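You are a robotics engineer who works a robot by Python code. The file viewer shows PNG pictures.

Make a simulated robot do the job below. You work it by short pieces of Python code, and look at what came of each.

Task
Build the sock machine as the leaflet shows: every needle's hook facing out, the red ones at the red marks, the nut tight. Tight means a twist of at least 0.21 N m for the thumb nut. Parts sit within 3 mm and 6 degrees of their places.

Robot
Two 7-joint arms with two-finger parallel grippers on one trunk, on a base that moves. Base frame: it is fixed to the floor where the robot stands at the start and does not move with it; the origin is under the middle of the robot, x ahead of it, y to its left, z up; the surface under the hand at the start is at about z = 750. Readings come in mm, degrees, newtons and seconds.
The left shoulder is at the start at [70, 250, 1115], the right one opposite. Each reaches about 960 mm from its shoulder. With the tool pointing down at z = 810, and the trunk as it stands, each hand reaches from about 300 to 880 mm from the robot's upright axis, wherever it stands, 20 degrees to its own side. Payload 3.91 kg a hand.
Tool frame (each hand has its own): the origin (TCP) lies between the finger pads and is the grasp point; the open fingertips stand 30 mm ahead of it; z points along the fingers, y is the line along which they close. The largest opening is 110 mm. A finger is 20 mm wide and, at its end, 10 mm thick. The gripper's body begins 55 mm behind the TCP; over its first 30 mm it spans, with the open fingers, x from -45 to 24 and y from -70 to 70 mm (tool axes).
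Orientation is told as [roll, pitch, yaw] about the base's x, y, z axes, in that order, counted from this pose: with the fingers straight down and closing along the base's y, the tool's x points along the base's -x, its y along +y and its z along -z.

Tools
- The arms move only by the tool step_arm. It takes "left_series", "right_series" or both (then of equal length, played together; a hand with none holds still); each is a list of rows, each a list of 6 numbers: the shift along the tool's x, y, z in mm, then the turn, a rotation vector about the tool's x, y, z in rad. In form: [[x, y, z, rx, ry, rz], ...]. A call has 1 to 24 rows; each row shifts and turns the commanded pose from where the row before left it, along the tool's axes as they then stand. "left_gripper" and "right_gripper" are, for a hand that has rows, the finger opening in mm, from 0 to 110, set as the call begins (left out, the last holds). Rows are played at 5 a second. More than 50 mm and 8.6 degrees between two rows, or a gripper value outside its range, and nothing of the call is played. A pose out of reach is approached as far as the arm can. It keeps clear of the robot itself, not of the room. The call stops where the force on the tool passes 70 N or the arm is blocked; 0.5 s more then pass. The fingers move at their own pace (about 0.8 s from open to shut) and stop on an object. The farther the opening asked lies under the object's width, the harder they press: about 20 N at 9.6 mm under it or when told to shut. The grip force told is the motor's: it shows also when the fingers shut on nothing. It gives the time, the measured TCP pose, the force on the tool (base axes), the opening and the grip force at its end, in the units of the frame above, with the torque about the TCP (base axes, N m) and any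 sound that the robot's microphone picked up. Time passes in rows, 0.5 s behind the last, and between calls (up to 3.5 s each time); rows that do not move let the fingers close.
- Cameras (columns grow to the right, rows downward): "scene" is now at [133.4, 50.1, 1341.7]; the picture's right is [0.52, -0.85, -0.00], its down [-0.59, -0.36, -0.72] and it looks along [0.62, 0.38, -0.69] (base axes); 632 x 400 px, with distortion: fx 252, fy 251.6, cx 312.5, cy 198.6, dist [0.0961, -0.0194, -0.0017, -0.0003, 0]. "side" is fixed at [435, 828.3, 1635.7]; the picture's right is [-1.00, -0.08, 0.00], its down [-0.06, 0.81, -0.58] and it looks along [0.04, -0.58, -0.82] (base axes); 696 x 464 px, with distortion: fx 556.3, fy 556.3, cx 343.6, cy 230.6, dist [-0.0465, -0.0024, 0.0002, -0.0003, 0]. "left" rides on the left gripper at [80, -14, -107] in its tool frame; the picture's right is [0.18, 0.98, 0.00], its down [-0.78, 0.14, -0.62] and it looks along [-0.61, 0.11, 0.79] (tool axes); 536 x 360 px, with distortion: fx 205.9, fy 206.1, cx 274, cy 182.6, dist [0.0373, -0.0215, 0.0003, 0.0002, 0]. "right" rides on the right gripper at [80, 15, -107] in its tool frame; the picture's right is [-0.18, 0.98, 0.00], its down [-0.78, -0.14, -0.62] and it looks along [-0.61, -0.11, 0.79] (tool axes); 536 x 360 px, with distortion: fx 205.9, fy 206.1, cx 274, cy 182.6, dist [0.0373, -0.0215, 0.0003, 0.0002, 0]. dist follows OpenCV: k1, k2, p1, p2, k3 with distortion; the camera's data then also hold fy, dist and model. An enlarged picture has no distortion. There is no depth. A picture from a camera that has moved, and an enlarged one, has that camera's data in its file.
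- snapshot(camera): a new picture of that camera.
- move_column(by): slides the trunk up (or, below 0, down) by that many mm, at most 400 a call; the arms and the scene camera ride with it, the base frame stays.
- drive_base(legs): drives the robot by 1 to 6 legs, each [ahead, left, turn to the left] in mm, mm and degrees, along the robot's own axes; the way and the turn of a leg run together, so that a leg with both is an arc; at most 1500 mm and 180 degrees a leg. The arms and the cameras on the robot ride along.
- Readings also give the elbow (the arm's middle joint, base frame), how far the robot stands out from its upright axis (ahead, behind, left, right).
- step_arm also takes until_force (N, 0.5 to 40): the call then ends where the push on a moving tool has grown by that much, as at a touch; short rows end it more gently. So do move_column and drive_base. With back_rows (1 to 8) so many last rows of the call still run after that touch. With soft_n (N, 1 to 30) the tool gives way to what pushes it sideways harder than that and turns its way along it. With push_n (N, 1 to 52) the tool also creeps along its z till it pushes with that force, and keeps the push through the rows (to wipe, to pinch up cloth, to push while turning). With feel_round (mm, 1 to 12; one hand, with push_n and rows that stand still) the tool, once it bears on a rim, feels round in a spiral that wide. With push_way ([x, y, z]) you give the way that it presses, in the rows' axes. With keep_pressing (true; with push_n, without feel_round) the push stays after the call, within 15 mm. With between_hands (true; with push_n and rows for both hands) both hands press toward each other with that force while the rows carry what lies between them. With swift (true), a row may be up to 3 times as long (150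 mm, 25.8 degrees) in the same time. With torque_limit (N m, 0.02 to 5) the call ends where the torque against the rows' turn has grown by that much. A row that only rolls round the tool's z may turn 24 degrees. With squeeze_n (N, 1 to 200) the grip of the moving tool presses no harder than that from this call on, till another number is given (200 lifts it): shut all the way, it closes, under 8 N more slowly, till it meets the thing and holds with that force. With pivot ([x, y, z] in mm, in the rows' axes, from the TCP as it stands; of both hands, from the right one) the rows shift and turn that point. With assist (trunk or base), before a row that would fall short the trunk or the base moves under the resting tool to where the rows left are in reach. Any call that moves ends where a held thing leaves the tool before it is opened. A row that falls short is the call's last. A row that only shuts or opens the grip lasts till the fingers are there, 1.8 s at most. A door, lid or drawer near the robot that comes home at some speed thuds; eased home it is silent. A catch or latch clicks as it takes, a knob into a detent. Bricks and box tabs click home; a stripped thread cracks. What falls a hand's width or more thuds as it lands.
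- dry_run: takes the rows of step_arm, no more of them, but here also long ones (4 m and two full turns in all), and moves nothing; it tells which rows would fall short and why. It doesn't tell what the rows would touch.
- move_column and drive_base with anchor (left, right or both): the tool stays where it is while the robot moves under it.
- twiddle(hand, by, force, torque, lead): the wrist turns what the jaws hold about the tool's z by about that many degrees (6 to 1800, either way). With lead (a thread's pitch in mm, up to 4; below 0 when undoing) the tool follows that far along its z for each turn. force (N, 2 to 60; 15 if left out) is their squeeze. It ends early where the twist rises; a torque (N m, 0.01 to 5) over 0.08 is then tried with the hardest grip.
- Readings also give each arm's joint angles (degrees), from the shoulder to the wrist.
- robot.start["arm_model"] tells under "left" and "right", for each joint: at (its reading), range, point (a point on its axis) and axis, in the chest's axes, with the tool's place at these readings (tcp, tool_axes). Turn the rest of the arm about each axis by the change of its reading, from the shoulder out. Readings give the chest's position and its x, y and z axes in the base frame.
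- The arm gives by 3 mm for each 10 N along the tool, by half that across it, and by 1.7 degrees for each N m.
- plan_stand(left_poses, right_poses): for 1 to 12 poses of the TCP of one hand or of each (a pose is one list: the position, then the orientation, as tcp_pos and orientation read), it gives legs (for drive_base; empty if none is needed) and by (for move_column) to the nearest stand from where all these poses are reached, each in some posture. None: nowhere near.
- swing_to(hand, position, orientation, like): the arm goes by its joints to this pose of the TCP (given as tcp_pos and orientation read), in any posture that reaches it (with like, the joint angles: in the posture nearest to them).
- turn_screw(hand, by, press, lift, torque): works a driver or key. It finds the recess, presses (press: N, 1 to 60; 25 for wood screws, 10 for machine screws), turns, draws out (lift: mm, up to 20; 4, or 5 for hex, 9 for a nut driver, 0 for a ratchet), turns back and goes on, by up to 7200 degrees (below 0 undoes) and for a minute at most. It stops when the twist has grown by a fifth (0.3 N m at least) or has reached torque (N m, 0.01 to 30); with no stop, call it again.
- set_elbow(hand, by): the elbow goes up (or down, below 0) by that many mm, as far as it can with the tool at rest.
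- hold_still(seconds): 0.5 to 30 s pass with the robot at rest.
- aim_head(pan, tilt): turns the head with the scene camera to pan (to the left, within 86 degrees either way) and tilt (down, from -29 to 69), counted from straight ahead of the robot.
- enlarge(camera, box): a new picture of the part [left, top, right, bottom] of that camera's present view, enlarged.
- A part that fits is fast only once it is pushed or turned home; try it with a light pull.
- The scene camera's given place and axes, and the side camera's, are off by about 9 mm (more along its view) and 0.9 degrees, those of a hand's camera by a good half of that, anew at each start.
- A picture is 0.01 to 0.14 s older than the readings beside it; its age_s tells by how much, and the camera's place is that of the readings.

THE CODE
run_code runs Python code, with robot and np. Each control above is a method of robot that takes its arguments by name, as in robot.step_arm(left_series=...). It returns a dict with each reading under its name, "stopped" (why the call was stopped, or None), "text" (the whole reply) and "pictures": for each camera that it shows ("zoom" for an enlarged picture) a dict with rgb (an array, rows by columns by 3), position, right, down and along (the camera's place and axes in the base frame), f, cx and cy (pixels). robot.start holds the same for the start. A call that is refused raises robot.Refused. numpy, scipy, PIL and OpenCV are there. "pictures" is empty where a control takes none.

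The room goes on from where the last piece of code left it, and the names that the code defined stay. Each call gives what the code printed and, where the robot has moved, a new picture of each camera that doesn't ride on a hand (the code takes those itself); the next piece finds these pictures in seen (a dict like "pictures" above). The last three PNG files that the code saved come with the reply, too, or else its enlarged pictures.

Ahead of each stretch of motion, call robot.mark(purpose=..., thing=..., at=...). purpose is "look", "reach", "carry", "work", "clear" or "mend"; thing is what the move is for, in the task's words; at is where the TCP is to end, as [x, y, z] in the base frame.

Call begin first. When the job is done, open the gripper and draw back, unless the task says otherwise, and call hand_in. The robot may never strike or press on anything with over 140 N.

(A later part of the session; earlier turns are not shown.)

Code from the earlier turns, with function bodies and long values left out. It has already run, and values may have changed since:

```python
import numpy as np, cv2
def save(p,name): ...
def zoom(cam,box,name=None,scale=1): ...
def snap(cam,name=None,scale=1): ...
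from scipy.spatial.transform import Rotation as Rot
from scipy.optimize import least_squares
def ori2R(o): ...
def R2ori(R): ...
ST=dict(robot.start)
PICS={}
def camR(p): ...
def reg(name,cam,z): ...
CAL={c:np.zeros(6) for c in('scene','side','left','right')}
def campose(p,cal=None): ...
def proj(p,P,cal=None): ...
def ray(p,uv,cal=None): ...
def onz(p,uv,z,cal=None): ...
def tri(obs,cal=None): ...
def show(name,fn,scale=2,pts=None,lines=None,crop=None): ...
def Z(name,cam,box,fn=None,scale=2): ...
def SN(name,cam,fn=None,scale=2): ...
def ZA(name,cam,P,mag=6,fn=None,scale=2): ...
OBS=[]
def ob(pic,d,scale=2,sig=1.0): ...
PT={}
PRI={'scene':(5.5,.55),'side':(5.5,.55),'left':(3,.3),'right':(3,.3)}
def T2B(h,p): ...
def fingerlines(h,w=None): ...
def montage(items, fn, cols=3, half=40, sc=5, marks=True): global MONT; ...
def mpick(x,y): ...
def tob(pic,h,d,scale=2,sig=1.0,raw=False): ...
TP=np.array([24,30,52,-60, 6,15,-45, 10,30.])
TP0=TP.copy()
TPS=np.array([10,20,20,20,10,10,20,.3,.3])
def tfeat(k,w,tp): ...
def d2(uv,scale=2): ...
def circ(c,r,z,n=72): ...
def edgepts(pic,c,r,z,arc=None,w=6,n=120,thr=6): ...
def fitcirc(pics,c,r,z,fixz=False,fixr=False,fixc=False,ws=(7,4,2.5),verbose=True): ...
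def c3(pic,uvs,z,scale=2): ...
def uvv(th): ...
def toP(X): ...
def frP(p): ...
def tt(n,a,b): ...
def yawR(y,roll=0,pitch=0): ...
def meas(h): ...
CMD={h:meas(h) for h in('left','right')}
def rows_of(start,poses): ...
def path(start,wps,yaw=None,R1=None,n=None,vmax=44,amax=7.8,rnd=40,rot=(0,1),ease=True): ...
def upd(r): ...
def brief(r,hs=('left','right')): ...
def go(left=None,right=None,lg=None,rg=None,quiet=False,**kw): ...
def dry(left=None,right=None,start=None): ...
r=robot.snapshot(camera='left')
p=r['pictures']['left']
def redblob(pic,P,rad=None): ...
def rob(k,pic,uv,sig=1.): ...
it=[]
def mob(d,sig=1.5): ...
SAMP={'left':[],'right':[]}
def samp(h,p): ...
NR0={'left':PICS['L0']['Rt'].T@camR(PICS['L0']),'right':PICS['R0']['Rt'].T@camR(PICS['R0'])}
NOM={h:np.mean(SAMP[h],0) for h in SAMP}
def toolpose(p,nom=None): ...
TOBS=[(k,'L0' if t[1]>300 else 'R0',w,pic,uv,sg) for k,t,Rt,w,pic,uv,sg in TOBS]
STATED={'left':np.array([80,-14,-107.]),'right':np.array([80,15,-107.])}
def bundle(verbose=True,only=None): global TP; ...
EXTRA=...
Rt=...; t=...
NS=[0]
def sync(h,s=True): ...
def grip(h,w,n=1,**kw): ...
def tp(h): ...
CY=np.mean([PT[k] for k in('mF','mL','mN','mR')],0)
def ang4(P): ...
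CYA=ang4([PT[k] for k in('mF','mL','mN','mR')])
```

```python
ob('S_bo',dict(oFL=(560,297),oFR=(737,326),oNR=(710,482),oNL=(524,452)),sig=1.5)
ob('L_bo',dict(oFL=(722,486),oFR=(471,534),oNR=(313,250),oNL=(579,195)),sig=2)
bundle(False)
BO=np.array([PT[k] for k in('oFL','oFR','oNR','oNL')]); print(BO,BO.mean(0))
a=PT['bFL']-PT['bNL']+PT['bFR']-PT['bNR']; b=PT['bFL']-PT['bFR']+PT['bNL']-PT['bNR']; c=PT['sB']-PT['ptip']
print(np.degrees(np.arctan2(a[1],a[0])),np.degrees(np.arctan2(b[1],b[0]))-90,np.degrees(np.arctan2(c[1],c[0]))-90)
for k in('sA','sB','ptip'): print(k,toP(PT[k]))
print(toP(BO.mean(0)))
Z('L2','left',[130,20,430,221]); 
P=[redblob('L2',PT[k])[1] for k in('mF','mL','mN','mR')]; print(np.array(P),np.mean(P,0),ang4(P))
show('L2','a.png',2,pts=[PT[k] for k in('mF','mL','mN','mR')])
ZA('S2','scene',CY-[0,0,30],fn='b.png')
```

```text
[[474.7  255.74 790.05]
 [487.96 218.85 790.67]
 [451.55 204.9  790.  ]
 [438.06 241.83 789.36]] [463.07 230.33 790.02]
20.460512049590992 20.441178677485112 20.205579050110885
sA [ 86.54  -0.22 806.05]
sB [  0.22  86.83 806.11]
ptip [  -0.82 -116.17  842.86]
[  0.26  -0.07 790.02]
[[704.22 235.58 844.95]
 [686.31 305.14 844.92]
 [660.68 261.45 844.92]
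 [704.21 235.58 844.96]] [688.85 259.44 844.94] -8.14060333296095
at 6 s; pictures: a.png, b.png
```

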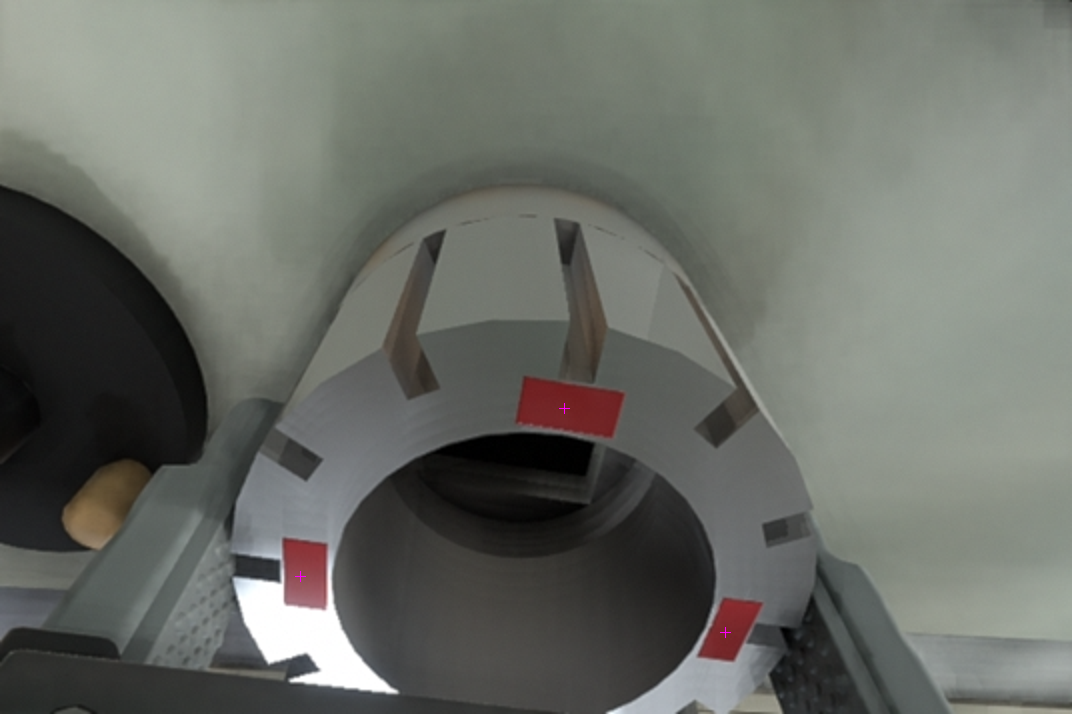

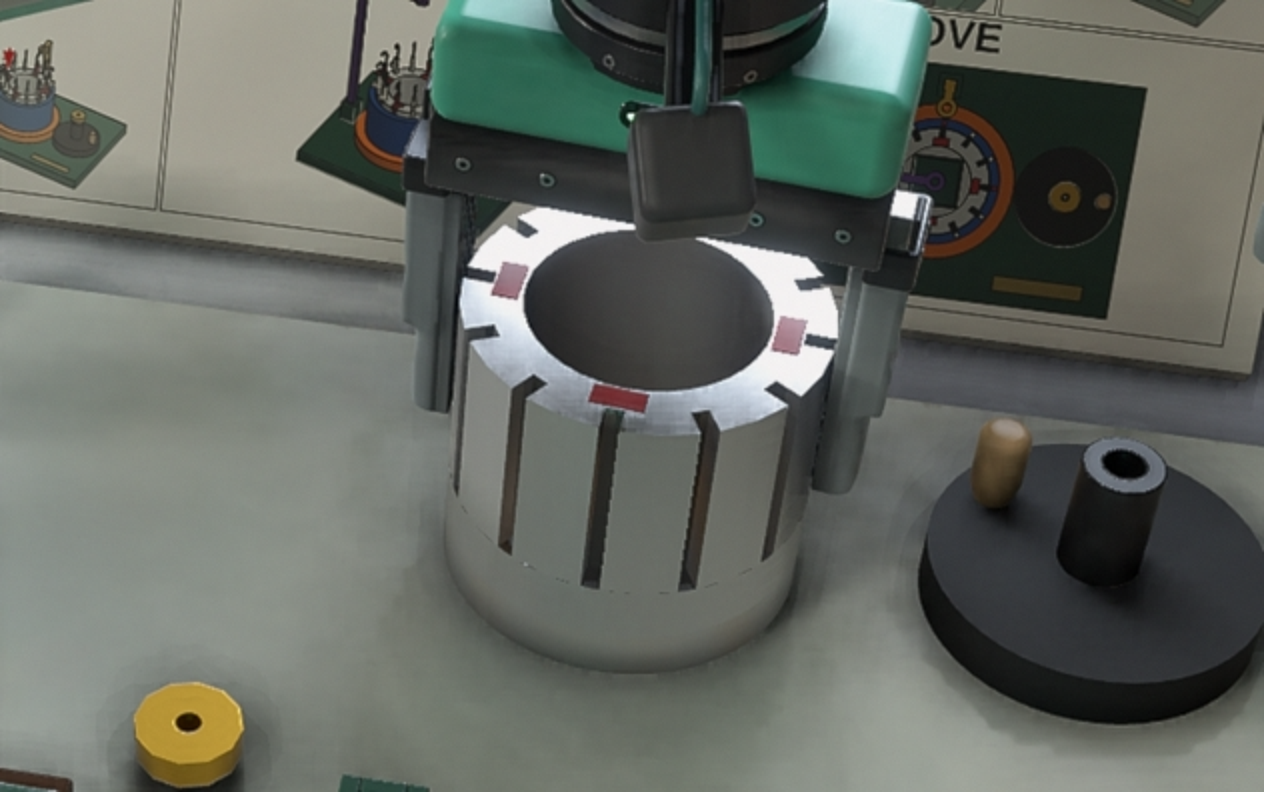

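```python
TH=20.4; U,V=uvv(TH); C0=np.array([463.0,230.3,0])
t,Rt=sync('left'); cyl_in=Rt.T@(np.array([695.26,270.36,844.93])-t); print(cyl_in)
Rg=yawR(TH-0.1); tgt=C0+[0,0,884]-Rg@cyl_in; print(tgt)
robot.mark(purpose='carry',thing='grey needle cylinder',at=[float(tgt[0]),float(tgt[1]),851])
go(left=path(CMD['left'],[(t[0],t[1],908),(tgt[0],tgt[1],908),tgt],R1=Rg,rnd=[45,25],rot=(.2,.9),vmax=36))
print(tp('left'))
Z('L3','left',[130,20,430,221]); ZA('S3','scene',C0+[0,0,830],mag=5)
bx=[frP((a*22,b*22,788)) for a,b in[(1,1),(1,-1),(-1,-1),(-1,1),(1,1)]]
show('L3','a.png',2,lines=[bx]); show('S3','b.png',2,lines=[bx,circ(C0,48,799),circ(C0,48,884)])
```

```text
[  1.45   0.1  -11.31]
[464.39 230.71 872.69]
t 8.4
 l p [464.8, 230.4, 871.6] o [-0.2, 0.0, 20.4] F [-0.4, 0.2, -8.9] T [-0.01, 0.01, -0.02] w 95.7 g 19.8 cmd-err [ 0.41 -0.31 -1.09] j [69, 54, -74, 125, 79, -96, 89] elb [306, 565, 1029]
 left joints allow a turn about the tool's z of: [260.0, -80.0]
(array([464.96, 228.89, 871.3 ]), array([-0.17, -0.04, 20.59]))
at 8 s; pictures: scene, side, a.png, b.png
```

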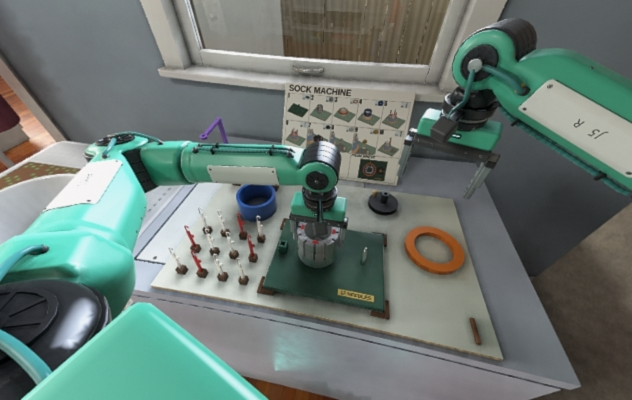

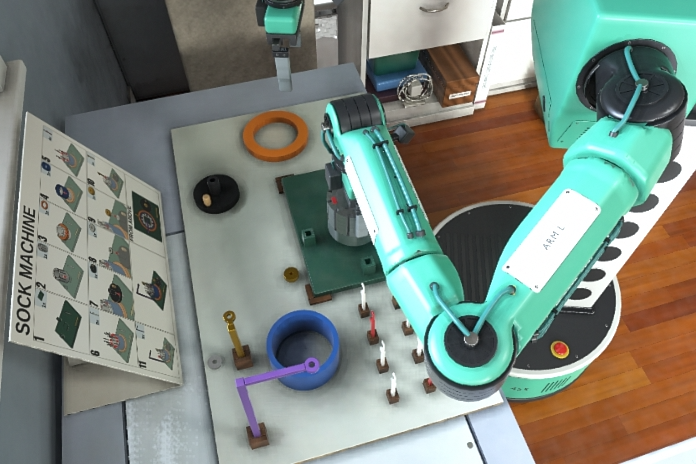

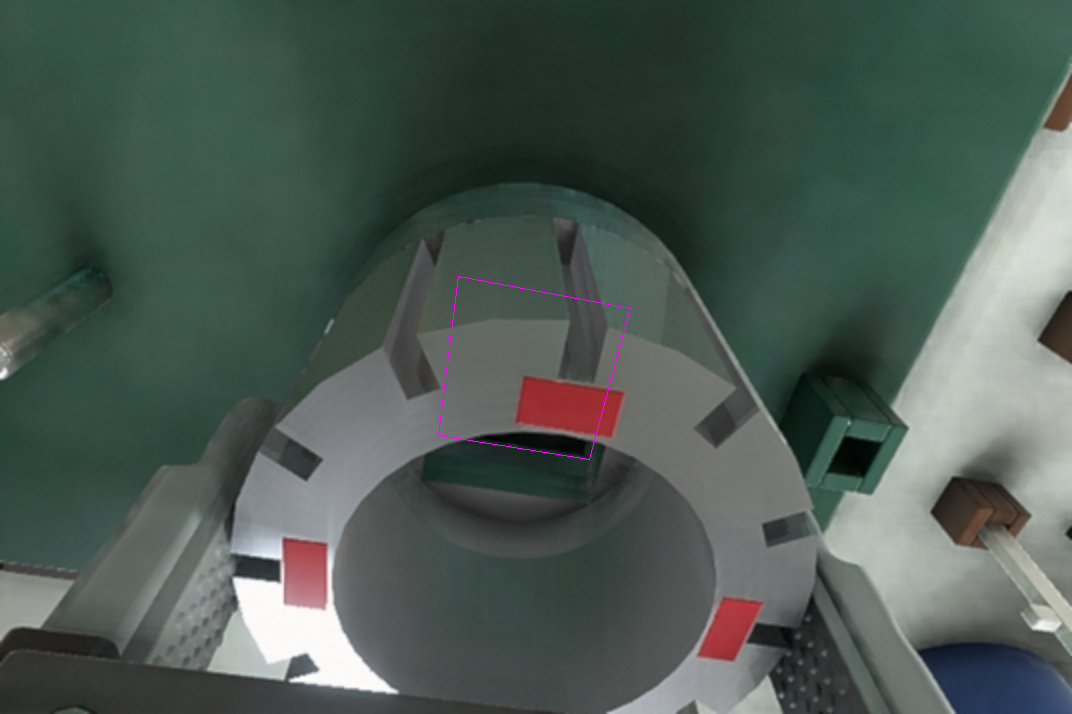

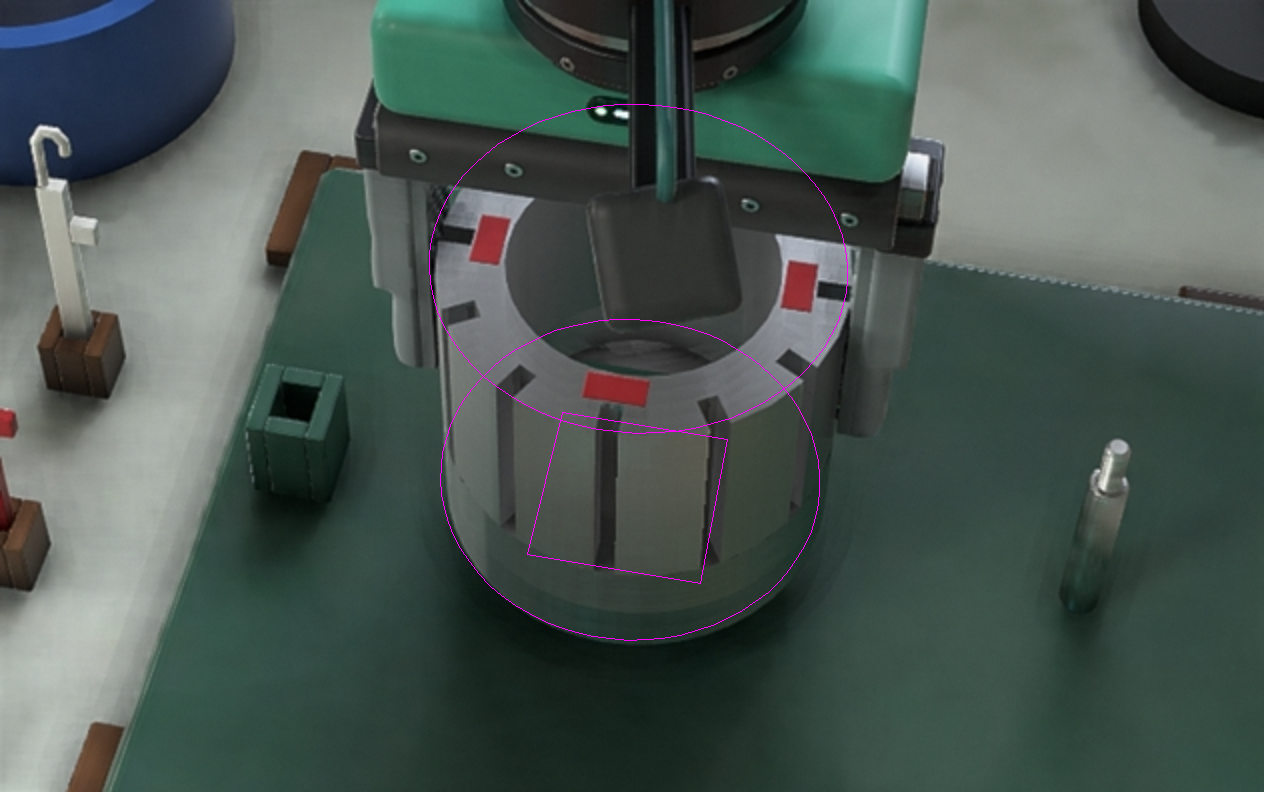

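```python
for n in('S0','S2','S3'): print(n,PICS[n]['position'],PICS[n]['along'],np.degrees(Rot.from_matrix(camR(PICS['S0']).T@camR(PICS[n])).as_rotvec()))
print(ST['chest position'],ST['robot x, y, heading'])
P=[redblob('S3',np.r_[C0[:2]+36.2*d[:2],882.6])[1] for d in(V,-U,-V)]; print([toP(x) for x in P])
P=[redblob('L3',np.r_[C0[:2]+36.2*d[:2],882.6])[1] for d in(V,-U,-V)]; print([toP(x) for x in P])
ZA('L3p','left',PT['ptip']);ZA('L3b','left',PT['sB']);ZA('L3l','left',PT['lTL']); ZA('D3','side',C0+[0,0,830],mag=4)
montage([('L3p',proj('L3p',PT['ptip'])),('L3b',proj('L3b',PT['sB'])),('L3l',proj('L3l',PT['lTL'])),('S3',proj('S3',PT['ptip'])),('S3',proj('S3',PT['sB'])),('D3',proj('D3',PT['sA']))],'a.png',half=50,sc=4)
show('D3','b.png',2,lines=[circ(C0,48,797.6),circ(C0,48,882.6)])
```

```text
S0 [ 133.4   50.1 1341.7] [ 0.62  0.38 -0.69] [0. 0. 0.]
S2 [ 134.7   48.9 1340.8] [ 0.62  0.38 -0.69] [-0.02 -0.04  0.06]
S3 [ 134.9   49.6 1339. ] [ 0.62  0.38 -0.69] [-0.05 -0.04  0.04]
[5.2, 1.5, 1111.9] [-1.5, -1.9, -0.1]
[array([  0.14,  35.11, 882.6 ]), array([-35.6 ,  -1.15, 882.6 ]), array([  0.72, -37.18, 882.6 ])]
[array([ -0.31,  33.98, 882.6 ]), array([-35.81,  -2.05, 882.6 ]), array([  0.2 , -37.87, 882.6 ])]
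at 8 s; pictures: a.png, b.png
```

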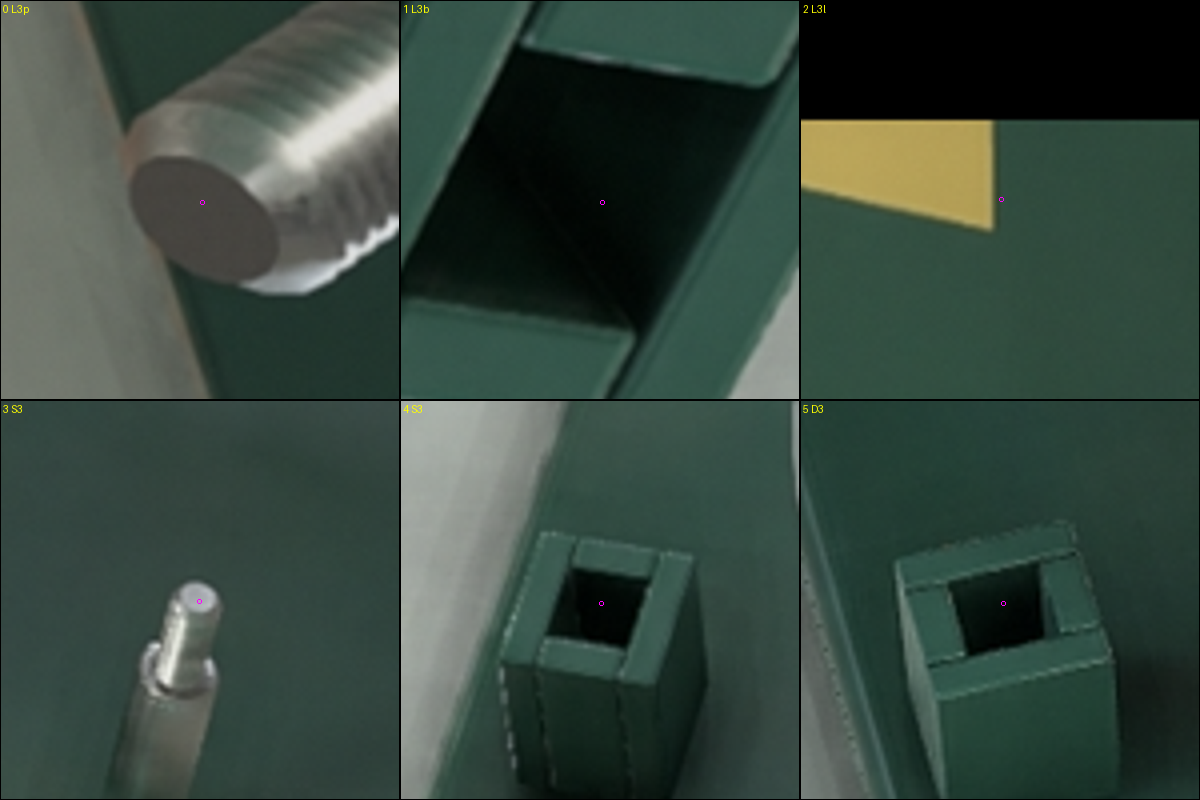

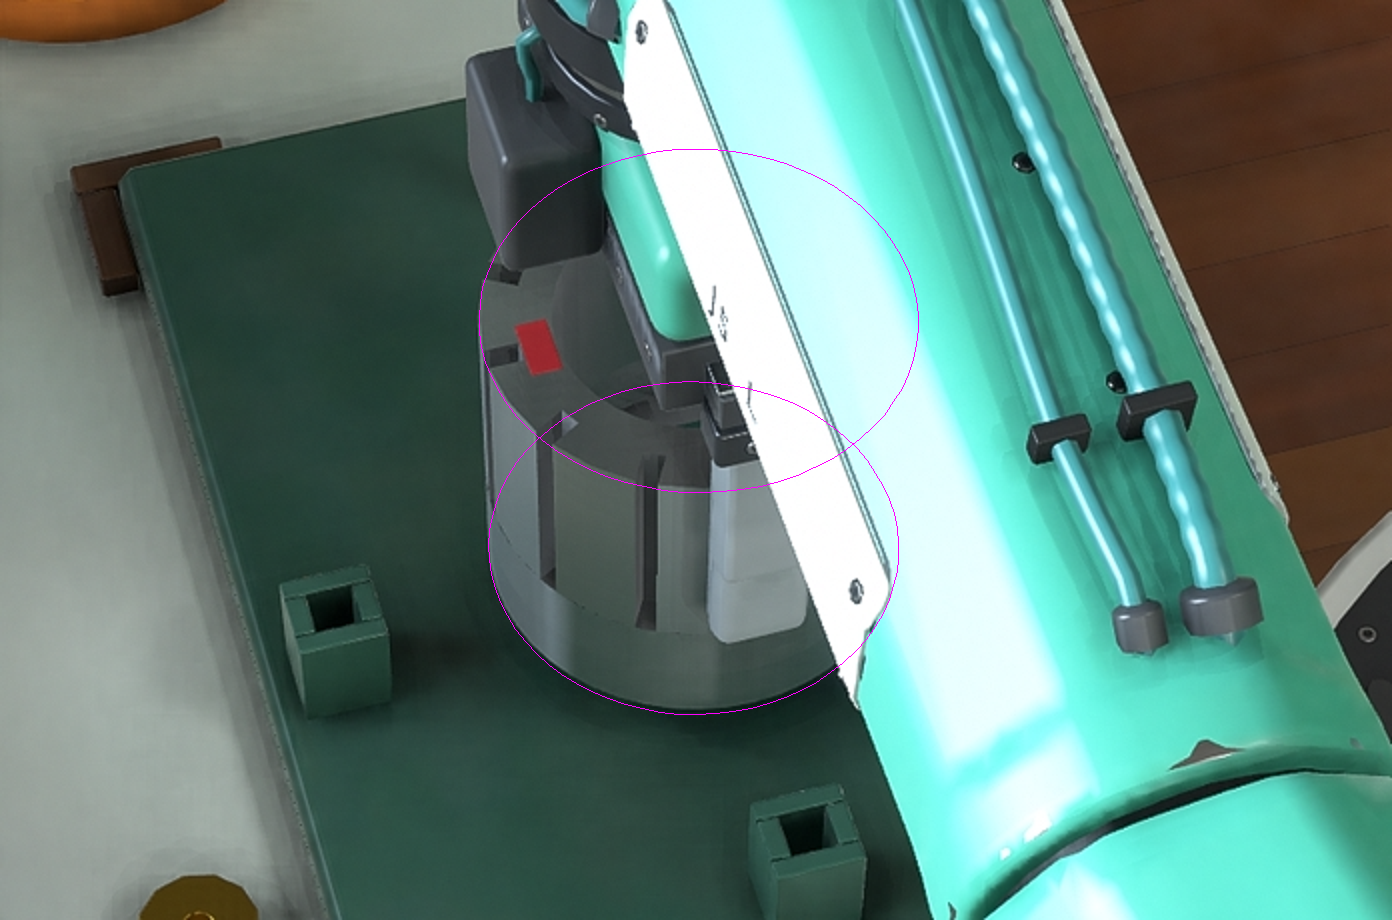

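```python
t,Rt=sync('left'); d=1.3*V-0.4*U
go(left=[(t+d+[0,0,-3],Rt),(t+d+[0,0,-8],Rt),(t+d+[0,0,-13],Rt),(t+d+[0,0,-17],Rt),(t+d+[0,0,-20],Rt),(t+d+[0,0,-22.5],Rt),(t+d+[0,0,-24],Rt)],until_force=9)
print(tp('left'))
ZA('S4','scene',C0+[0,0,820],mag=5)
show('S4','a.png',2,lines=[circ(C0,48,778),circ(C0,48,863)])
```

```text
t 10.6 STOP stopped in row 7 (left hand): the force on the tool changed by as much as was asked; the commanded pose now lies on the row's line, as far along as the tool got
 l p [465.0, 233.3, 851.6] o [-0.1, -0.2, 20.4] F [-2.1, -1.6, -6.6] T [0.04, 0.0, -0.04] w 95.7 g 19.5 cmd-err [0.87 3.33 4.3 ] j [67, 55, -75, 124, 77, -94, 88] elb [300, 566, 1020]
 left joints allow a turn about the tool's z of: [260.0, -80.0]
 stopped in row 7 (left hand): the force on the tool changed by as much as was asked; the commanded pose now lies on the row's line, as far along as the tool got
(array([464.42, 230.99, 851.88]), array([-0.07, -0.14, 20.39]))
at 11 s; pictures: scene, side, a.png
```

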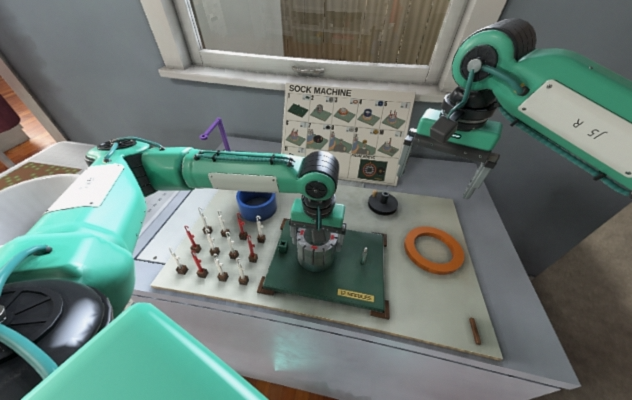

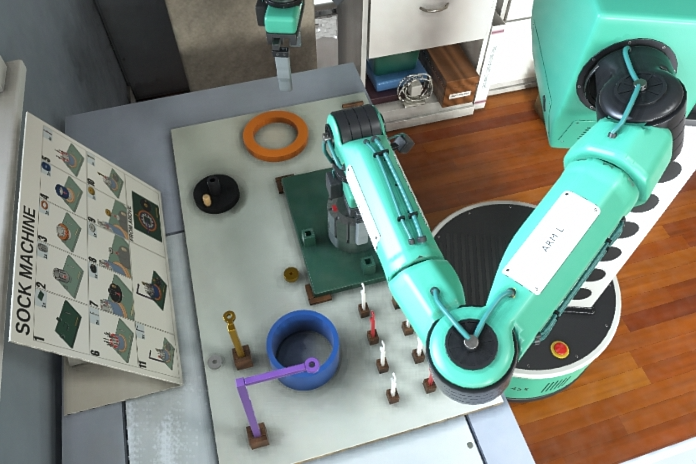

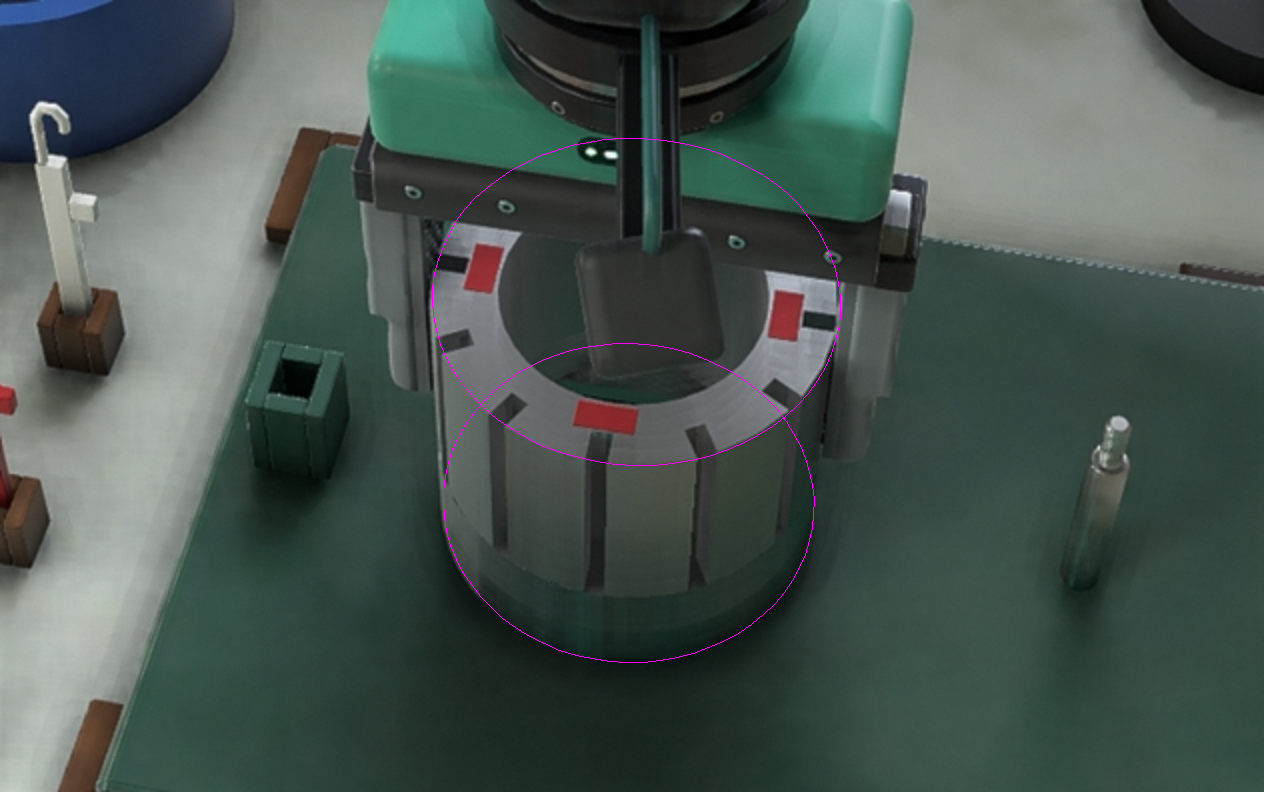

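```python
OR=fitcirc(['D_or','S_or','R_f'],(649,-17),70,776.8); 
sync('left'); sync('right')
PHI=110.4; E=np.array([np.cos(np.radians(PHI)),np.sin(np.radians(PHI)),0]); RL=yawR(PHI-180); RR=yawR(PHI)
def two(c,z,d): c=np.array([c[0],c[1],z]); return (c+d*E,RL),(c-d*E,RR)
seq=[two(OR,850,82),two(OR,794,82),two(OR,794,75),two(OR,912,75),two(C0,912,75),two(C0,812,75),two(C0,812,82),two(C0,930,82)]
r=dry(left=[(CMD['left'][0]+[0,0,70],CMD['left'][1])]+[s[0] for s in seq],right=[(np.array([650,-50,1000.]),yawR(40))]+[s[1] for s in seq]); print(r['text'])
```

```text
circle c [649.72 -17.37] z 775.90 r 69.97 med 0.08 n 287
right hand would fall short: row 2, 3, 4, 5, 6, 7, 8, 9 (row 2: joint 7 at its end (1 is at the shoulder); short by 130.0 mm and 58.0 degrees; the last pose is in reach with the trunk moved by 50.0 mm; with assist the robot looks for a place from which the rows are in reach)
at 11 s; pictures: scene, side
```

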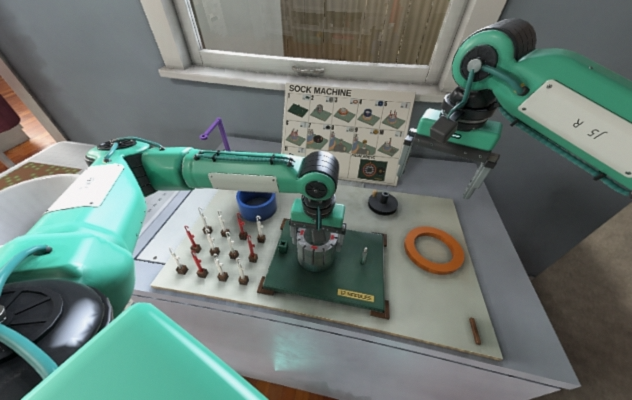

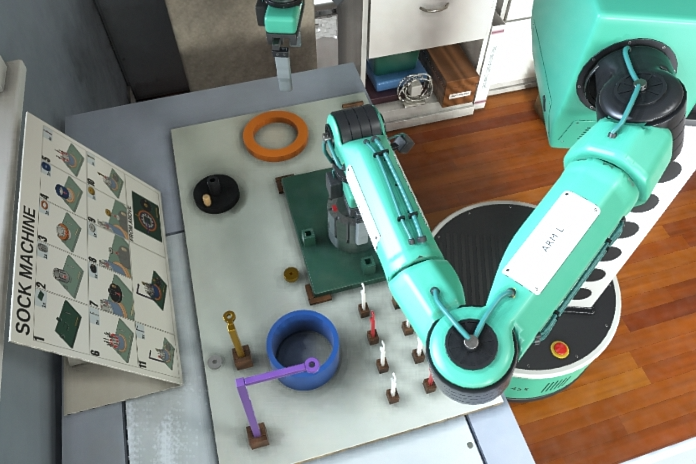

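```python
PHI=20.4; E=U.copy(); RL=yawR(PHI-180); RR=yawR(PHI)
seq=[two(OR,850,82),two(OR,794,82),two(OR,794,75),two(OR,912,75),two(C0,912,75),two(C0,812,75),two(C0,812,82),two(C0,930,82)]
r=dry(left=[(CMD['left'][0]+[0,0,70],CMD['left'][1]),(np.array([640,170,930.]),yawR(-70))]+[s[0] for s in seq],right=[(np.array([570,-20,1000.]),yawR(5)),(np.array([570,-40,930.]),yawR(15))]+[s[1] for s in seq]); print(r['text'])
```

```text
every row is in reach
at 11 s; pictures: scene, side
```

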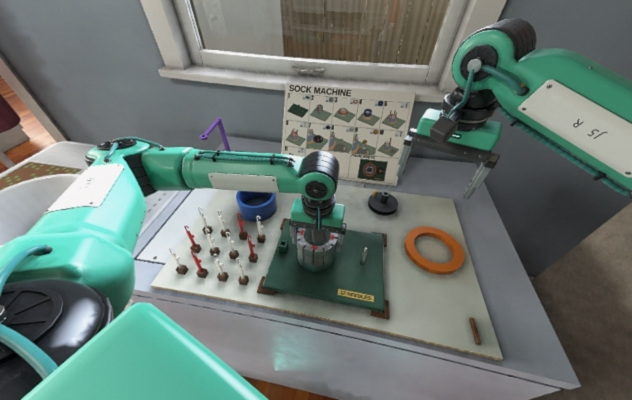

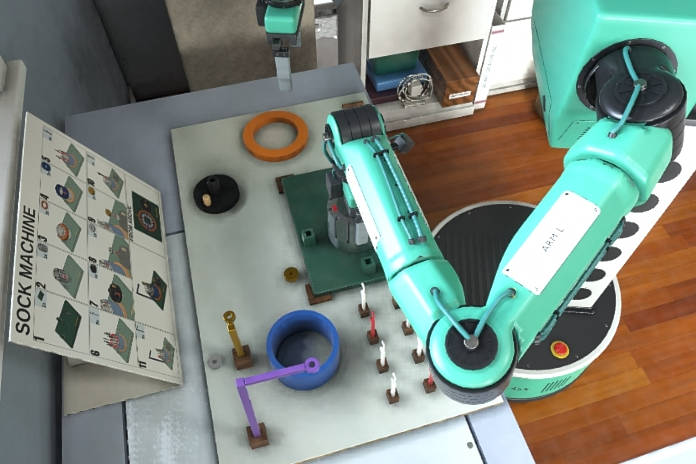

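```python
tL,RLn=CMD['left']; (gL,_),(gR,_)=two(OR,826,81)
pl=[CMD['left']]+path(CMD['left'],[tL+[0,0,68],(690,175,915),gL+[0,0,60],gL],R1=RL,yaw=-180.8+(20.4-R2ori(RLn)[2])+0.8,rnd=[22,120,40],rot=(.09,.93),amax=8.3)
k=13; print(len(pl))
pr=path(CMD['right'],[gR+[0,0,90],gR],R1=RR,rnd=70,n=k)
print(min(np.linalg.norm((a[0]-b[0])[:2]) for a,b in zip(pl,pr+[pr[-1]]*30)))
robot.mark(purpose='clear',thing='grey needle cylinder',at=[float(x) for x in pl[4][0]])
r=go(left=pl[:k],right=pr,lg=110,rg=50,quiet=True)
robot.mark(purpose='reach',thing='orange ring',at=[float(gL[0]),float(gL[1]),794])
if not r['stopped']: go(left=pl[k:],lg=50)
print(tp('left'),tp('right'))
Z('L5','left',[110,0,440,222]);Z('R5','right',[110,0,440,222])
show('L5','a.png',2,lines=[circ(OR,70,OR[2]),circ(OR,48.6,OR[2])]);show('R5','b.png',2,lines=[circ(OR,70,OR[2]),circ(OR,48.6,OR[2])])
```

```text
26
161.9999999999999
t 18.3
 l p [726.9, 14.1, 825.0] o [0.0, -0.1, -159.3] F [-0.5, -1.0, 0.0] T [0.0, -0.03, 0.01] w 49.8 g 0.1 cmd-err [ 1.26  3.24 -1.  ] j [79, 7, -84, 56, 79, -87, -111] elb [463, 280, 1038]
 left joints allow a turn about the tool's z of: [60.0, -290.0]
(array([725.3 ,  14.34, 825.96]), array([   0.1 ,   -0.03, -159.33])) (array([572.48, -47.49, 825.84]), array([ 0.2 ,  0.15, 20.37]))
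at 18 s; pictures: scene, side, a.png, b.png
```

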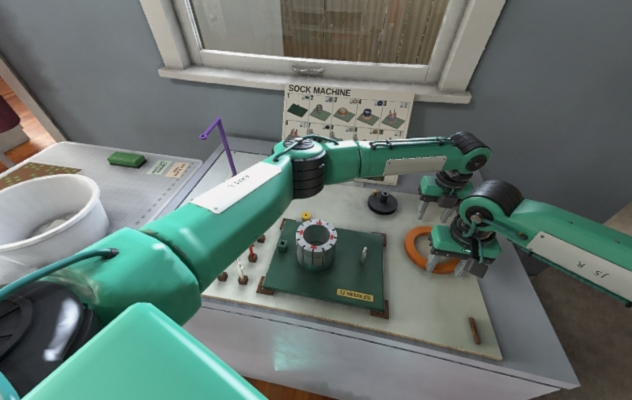

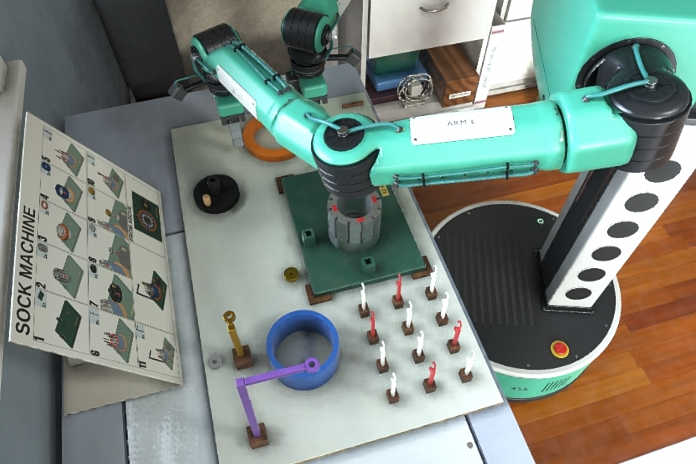

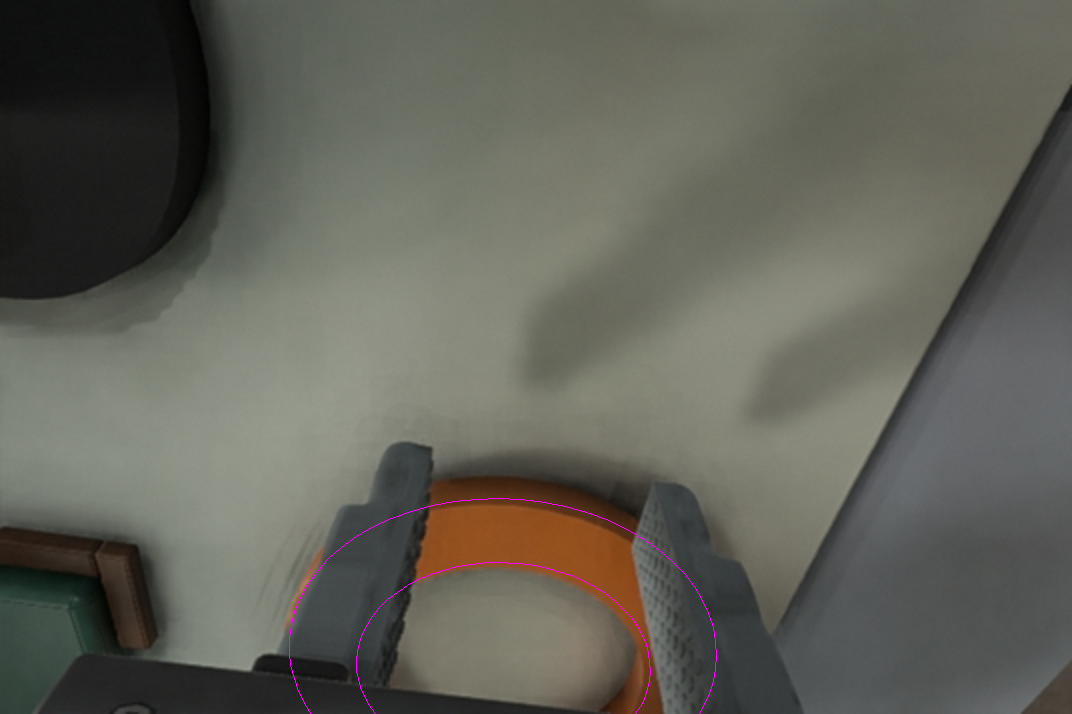

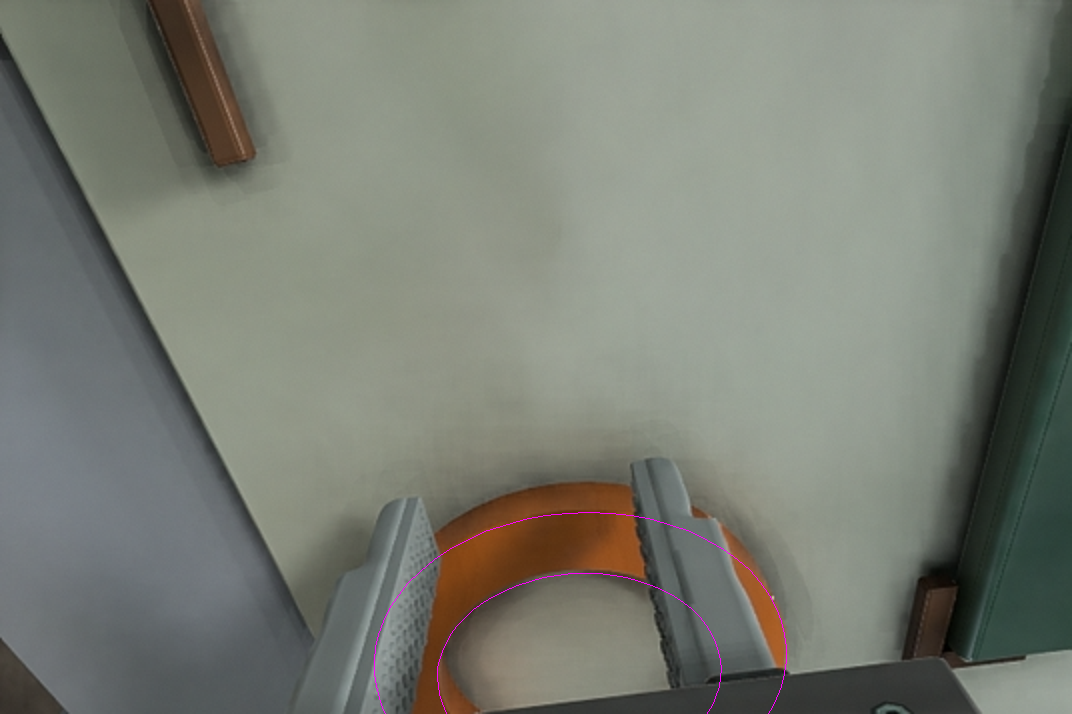

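```python
ZA('S5','scene',C0+[0,0,850],mag=5); ZA('D5','side',C0+[0,0,820],mag=4.5)
CT=fitcirc(['S5','D5'],C0,48,863); fitcirc(['S5','D5'],C0,31.8,863)
for pn in('S5','D5'):
    P=[redblob(pn,np.r_[C0[:2]+36.2*d[:2],CT[2]])[1] for d in(U,V,-U,-V)]; print(pn,np.array([toP(x) for x in P]),ang4(P))
show('S5','a.png',2,pts=[PT['sB'],PT['ptip']],lines=[circ(CT,48,CT[2])]); show('D5','b.png',2,pts=[PT['sB'],PT['sA']],lines=[circ(CT,48,CT[2])])
for pn in('L5','R5'): fitcirc([pn],OR[:2],48.6,OR[2],fixz=True,fixr=True,ws=(4,2.5))
sync('left');sync('right')
(gL,_),(gR,_)=two(OR,793.5,77)
go(left=path(CMD['left'],[gL+3*E+[0,0,6],gL],R1=RL,n=4,rnd=6),right=path(CMD['right'],[gR-3*E+[0,0,6],gR],R1=RR,n=4,rnd=6))
print(tp('left'),tp('right'),gL,gR)
```

```text
circle c [462.58 230.97] z 862.98 r 47.91 med 0.09 n 180
circle c [462.62 231.  ] z 862.88 r 31.83 med 0.06 n 198
S5 [[ 36.19   0.88 862.98]
 [  0.09  36.95 862.98]
 [-36.07   0.84 862.98]
 [  0.07 -35.28 862.98]] 20.407693591812887
D5 [[ 35.92   0.82 862.98]
 [ -0.26  36.88 862.98]
 [-36.33   0.72 862.98]
 [ 35.92   0.82 862.98]] 42.98916796352991
circle c [647.14 -16.25] z 775.90 r 48.60 med 0.09 n 49
circle c [648.16 -17.54] z 775.90 r 48.60 med 0.07 n 47
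t 19.5
 l p [722.4, 8.1, 792.7] o [-0.2, 0.2, -159.9] F [0.2, -0.9, -0.2] T [-0.01, 0.0, -0.02] w 49.8 g 0.1 cmd-err [ 0.51 -1.37 -0.8 ] j [77, 6, -85, 55, 77, -85, -111] elb [459, 272, 1024]
 r p [578.6, -43.1, 794.3] o [-0.3, -0.4, 20.3] F [-1.1, 0.0, 0.3] T [-0.02, -0.03, 0.03] w 50.6 g 0.1 cmd-err [1.05 1.11 0.8 ] j [77, 23, -91, 94, -103, 84, -129] elb [438, -384, 1028]
 left joints allow a turn about the tool's z of: [60.0, -290.0]
 right joints allow a turn about the tool's z of: [320.0, -40.0]
(array([721.19,   7.62, 793.41]), array([  -0.17,    0.32, -159.8 ])) (array([578.47, -43.09, 794.2 ]), array([-0.23, -0.38, 20.44])) [721.89   9.47 793.5 ] [577.55 -44.21 793.5 ]
at 19 s; pictures: scene, side, a.png, b.png
```

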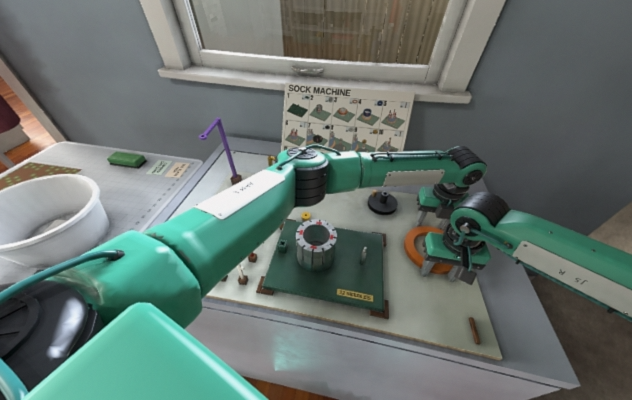

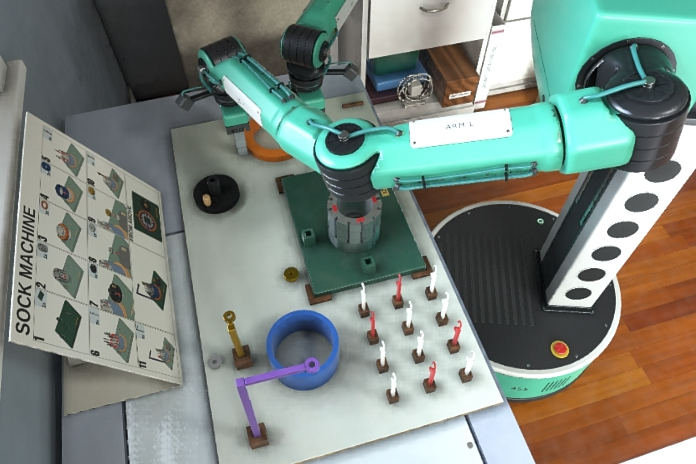

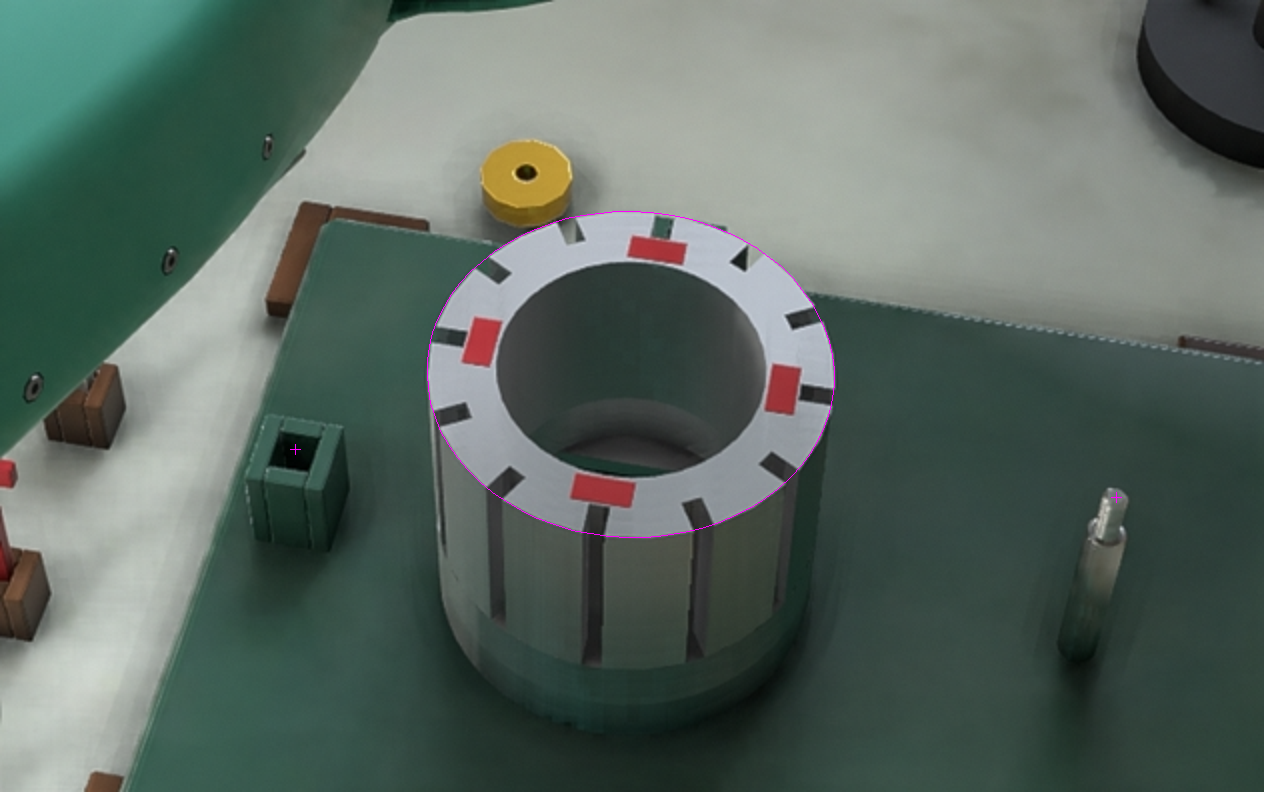

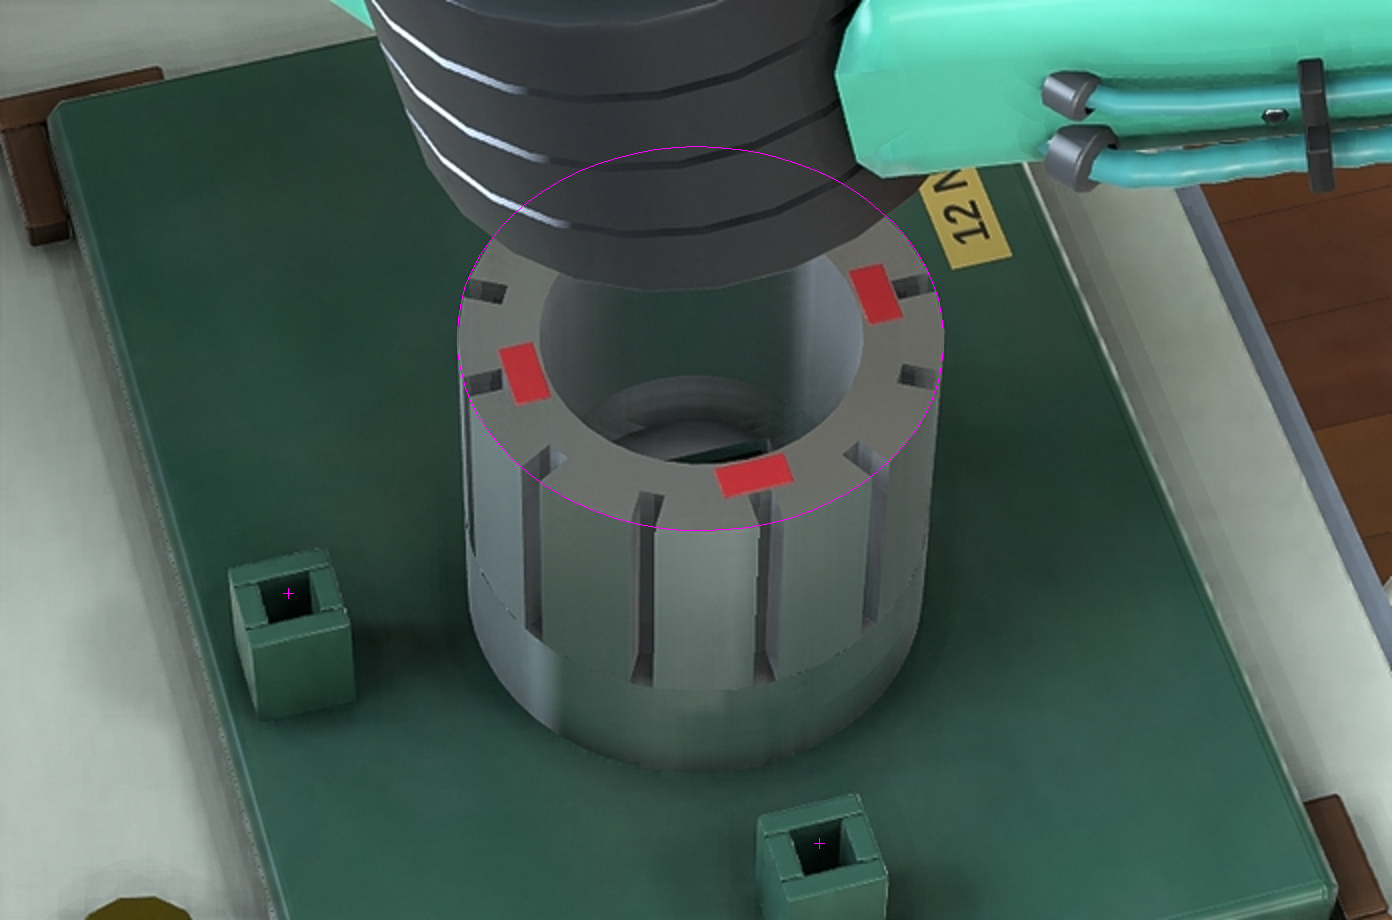

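```python
CC=np.array([462.6,231.0,0]); ZT=863.0
sync('left');sync('right')
robot.mark(purpose='reach',thing='orange ring',at=[720,8,794])
try:
    r=go(left=[CMD['left']]*4,right=[CMD['right']]*4,push_n=12,between_hands=True,pivot=[-76,0,25])
except robot.Refused as e: print('refused',e)
a,b=tp('left'),tp('right'); print(a,b,np.linalg.norm(a[0]-b[0]))
Z('L6','left',[160,100,400,261],'a.png');Z('R6','right',[160,100,400,261],'b.png')
```

```text
t 20.4
 l p [719.3, 7.8, 794.6] o [-0.1, 0.8, -160.2] F [10.2, 4.8, -0.4] T [0.08, -0.17, -0.27] w 50.2 g 0.3 cmd-err [-1.89  0.18  1.19] j [77, 6, -85, 56, 76, -85, -110] elb [458, 274, 1020]
 r p [579.8, -41.9, 795.0] o [-0.1, 0.3, 20.9] F [-12.0, -3.0, 1.2] T [-0.05, 0.25, 0.24] w 50.5 g 0.4 cmd-err [1.33 1.19 0.8 ] j [77, 22, -91, 92, -102, 85, -130] elb [436, -385, 1027]
 left_mean force: [6.38, 2.42, -0.58]
 right_mean force: [-7.47, -2.51, 1.31]
 left joints allow a turn about the tool's z of: [60.0, -290.0]
 right joints allow a turn about the tool's z of: [320.0, -40.0]
(array([717.8 ,   8.83, 794.92]), array([  -0.14,    0.89, -160.12])) (array([580.63, -42.91, 793.54]), array([-0.03,  0.41, 20.98])) 146.61526354996022
at 20 s; pictures: scene, side, a.png, b.png
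```

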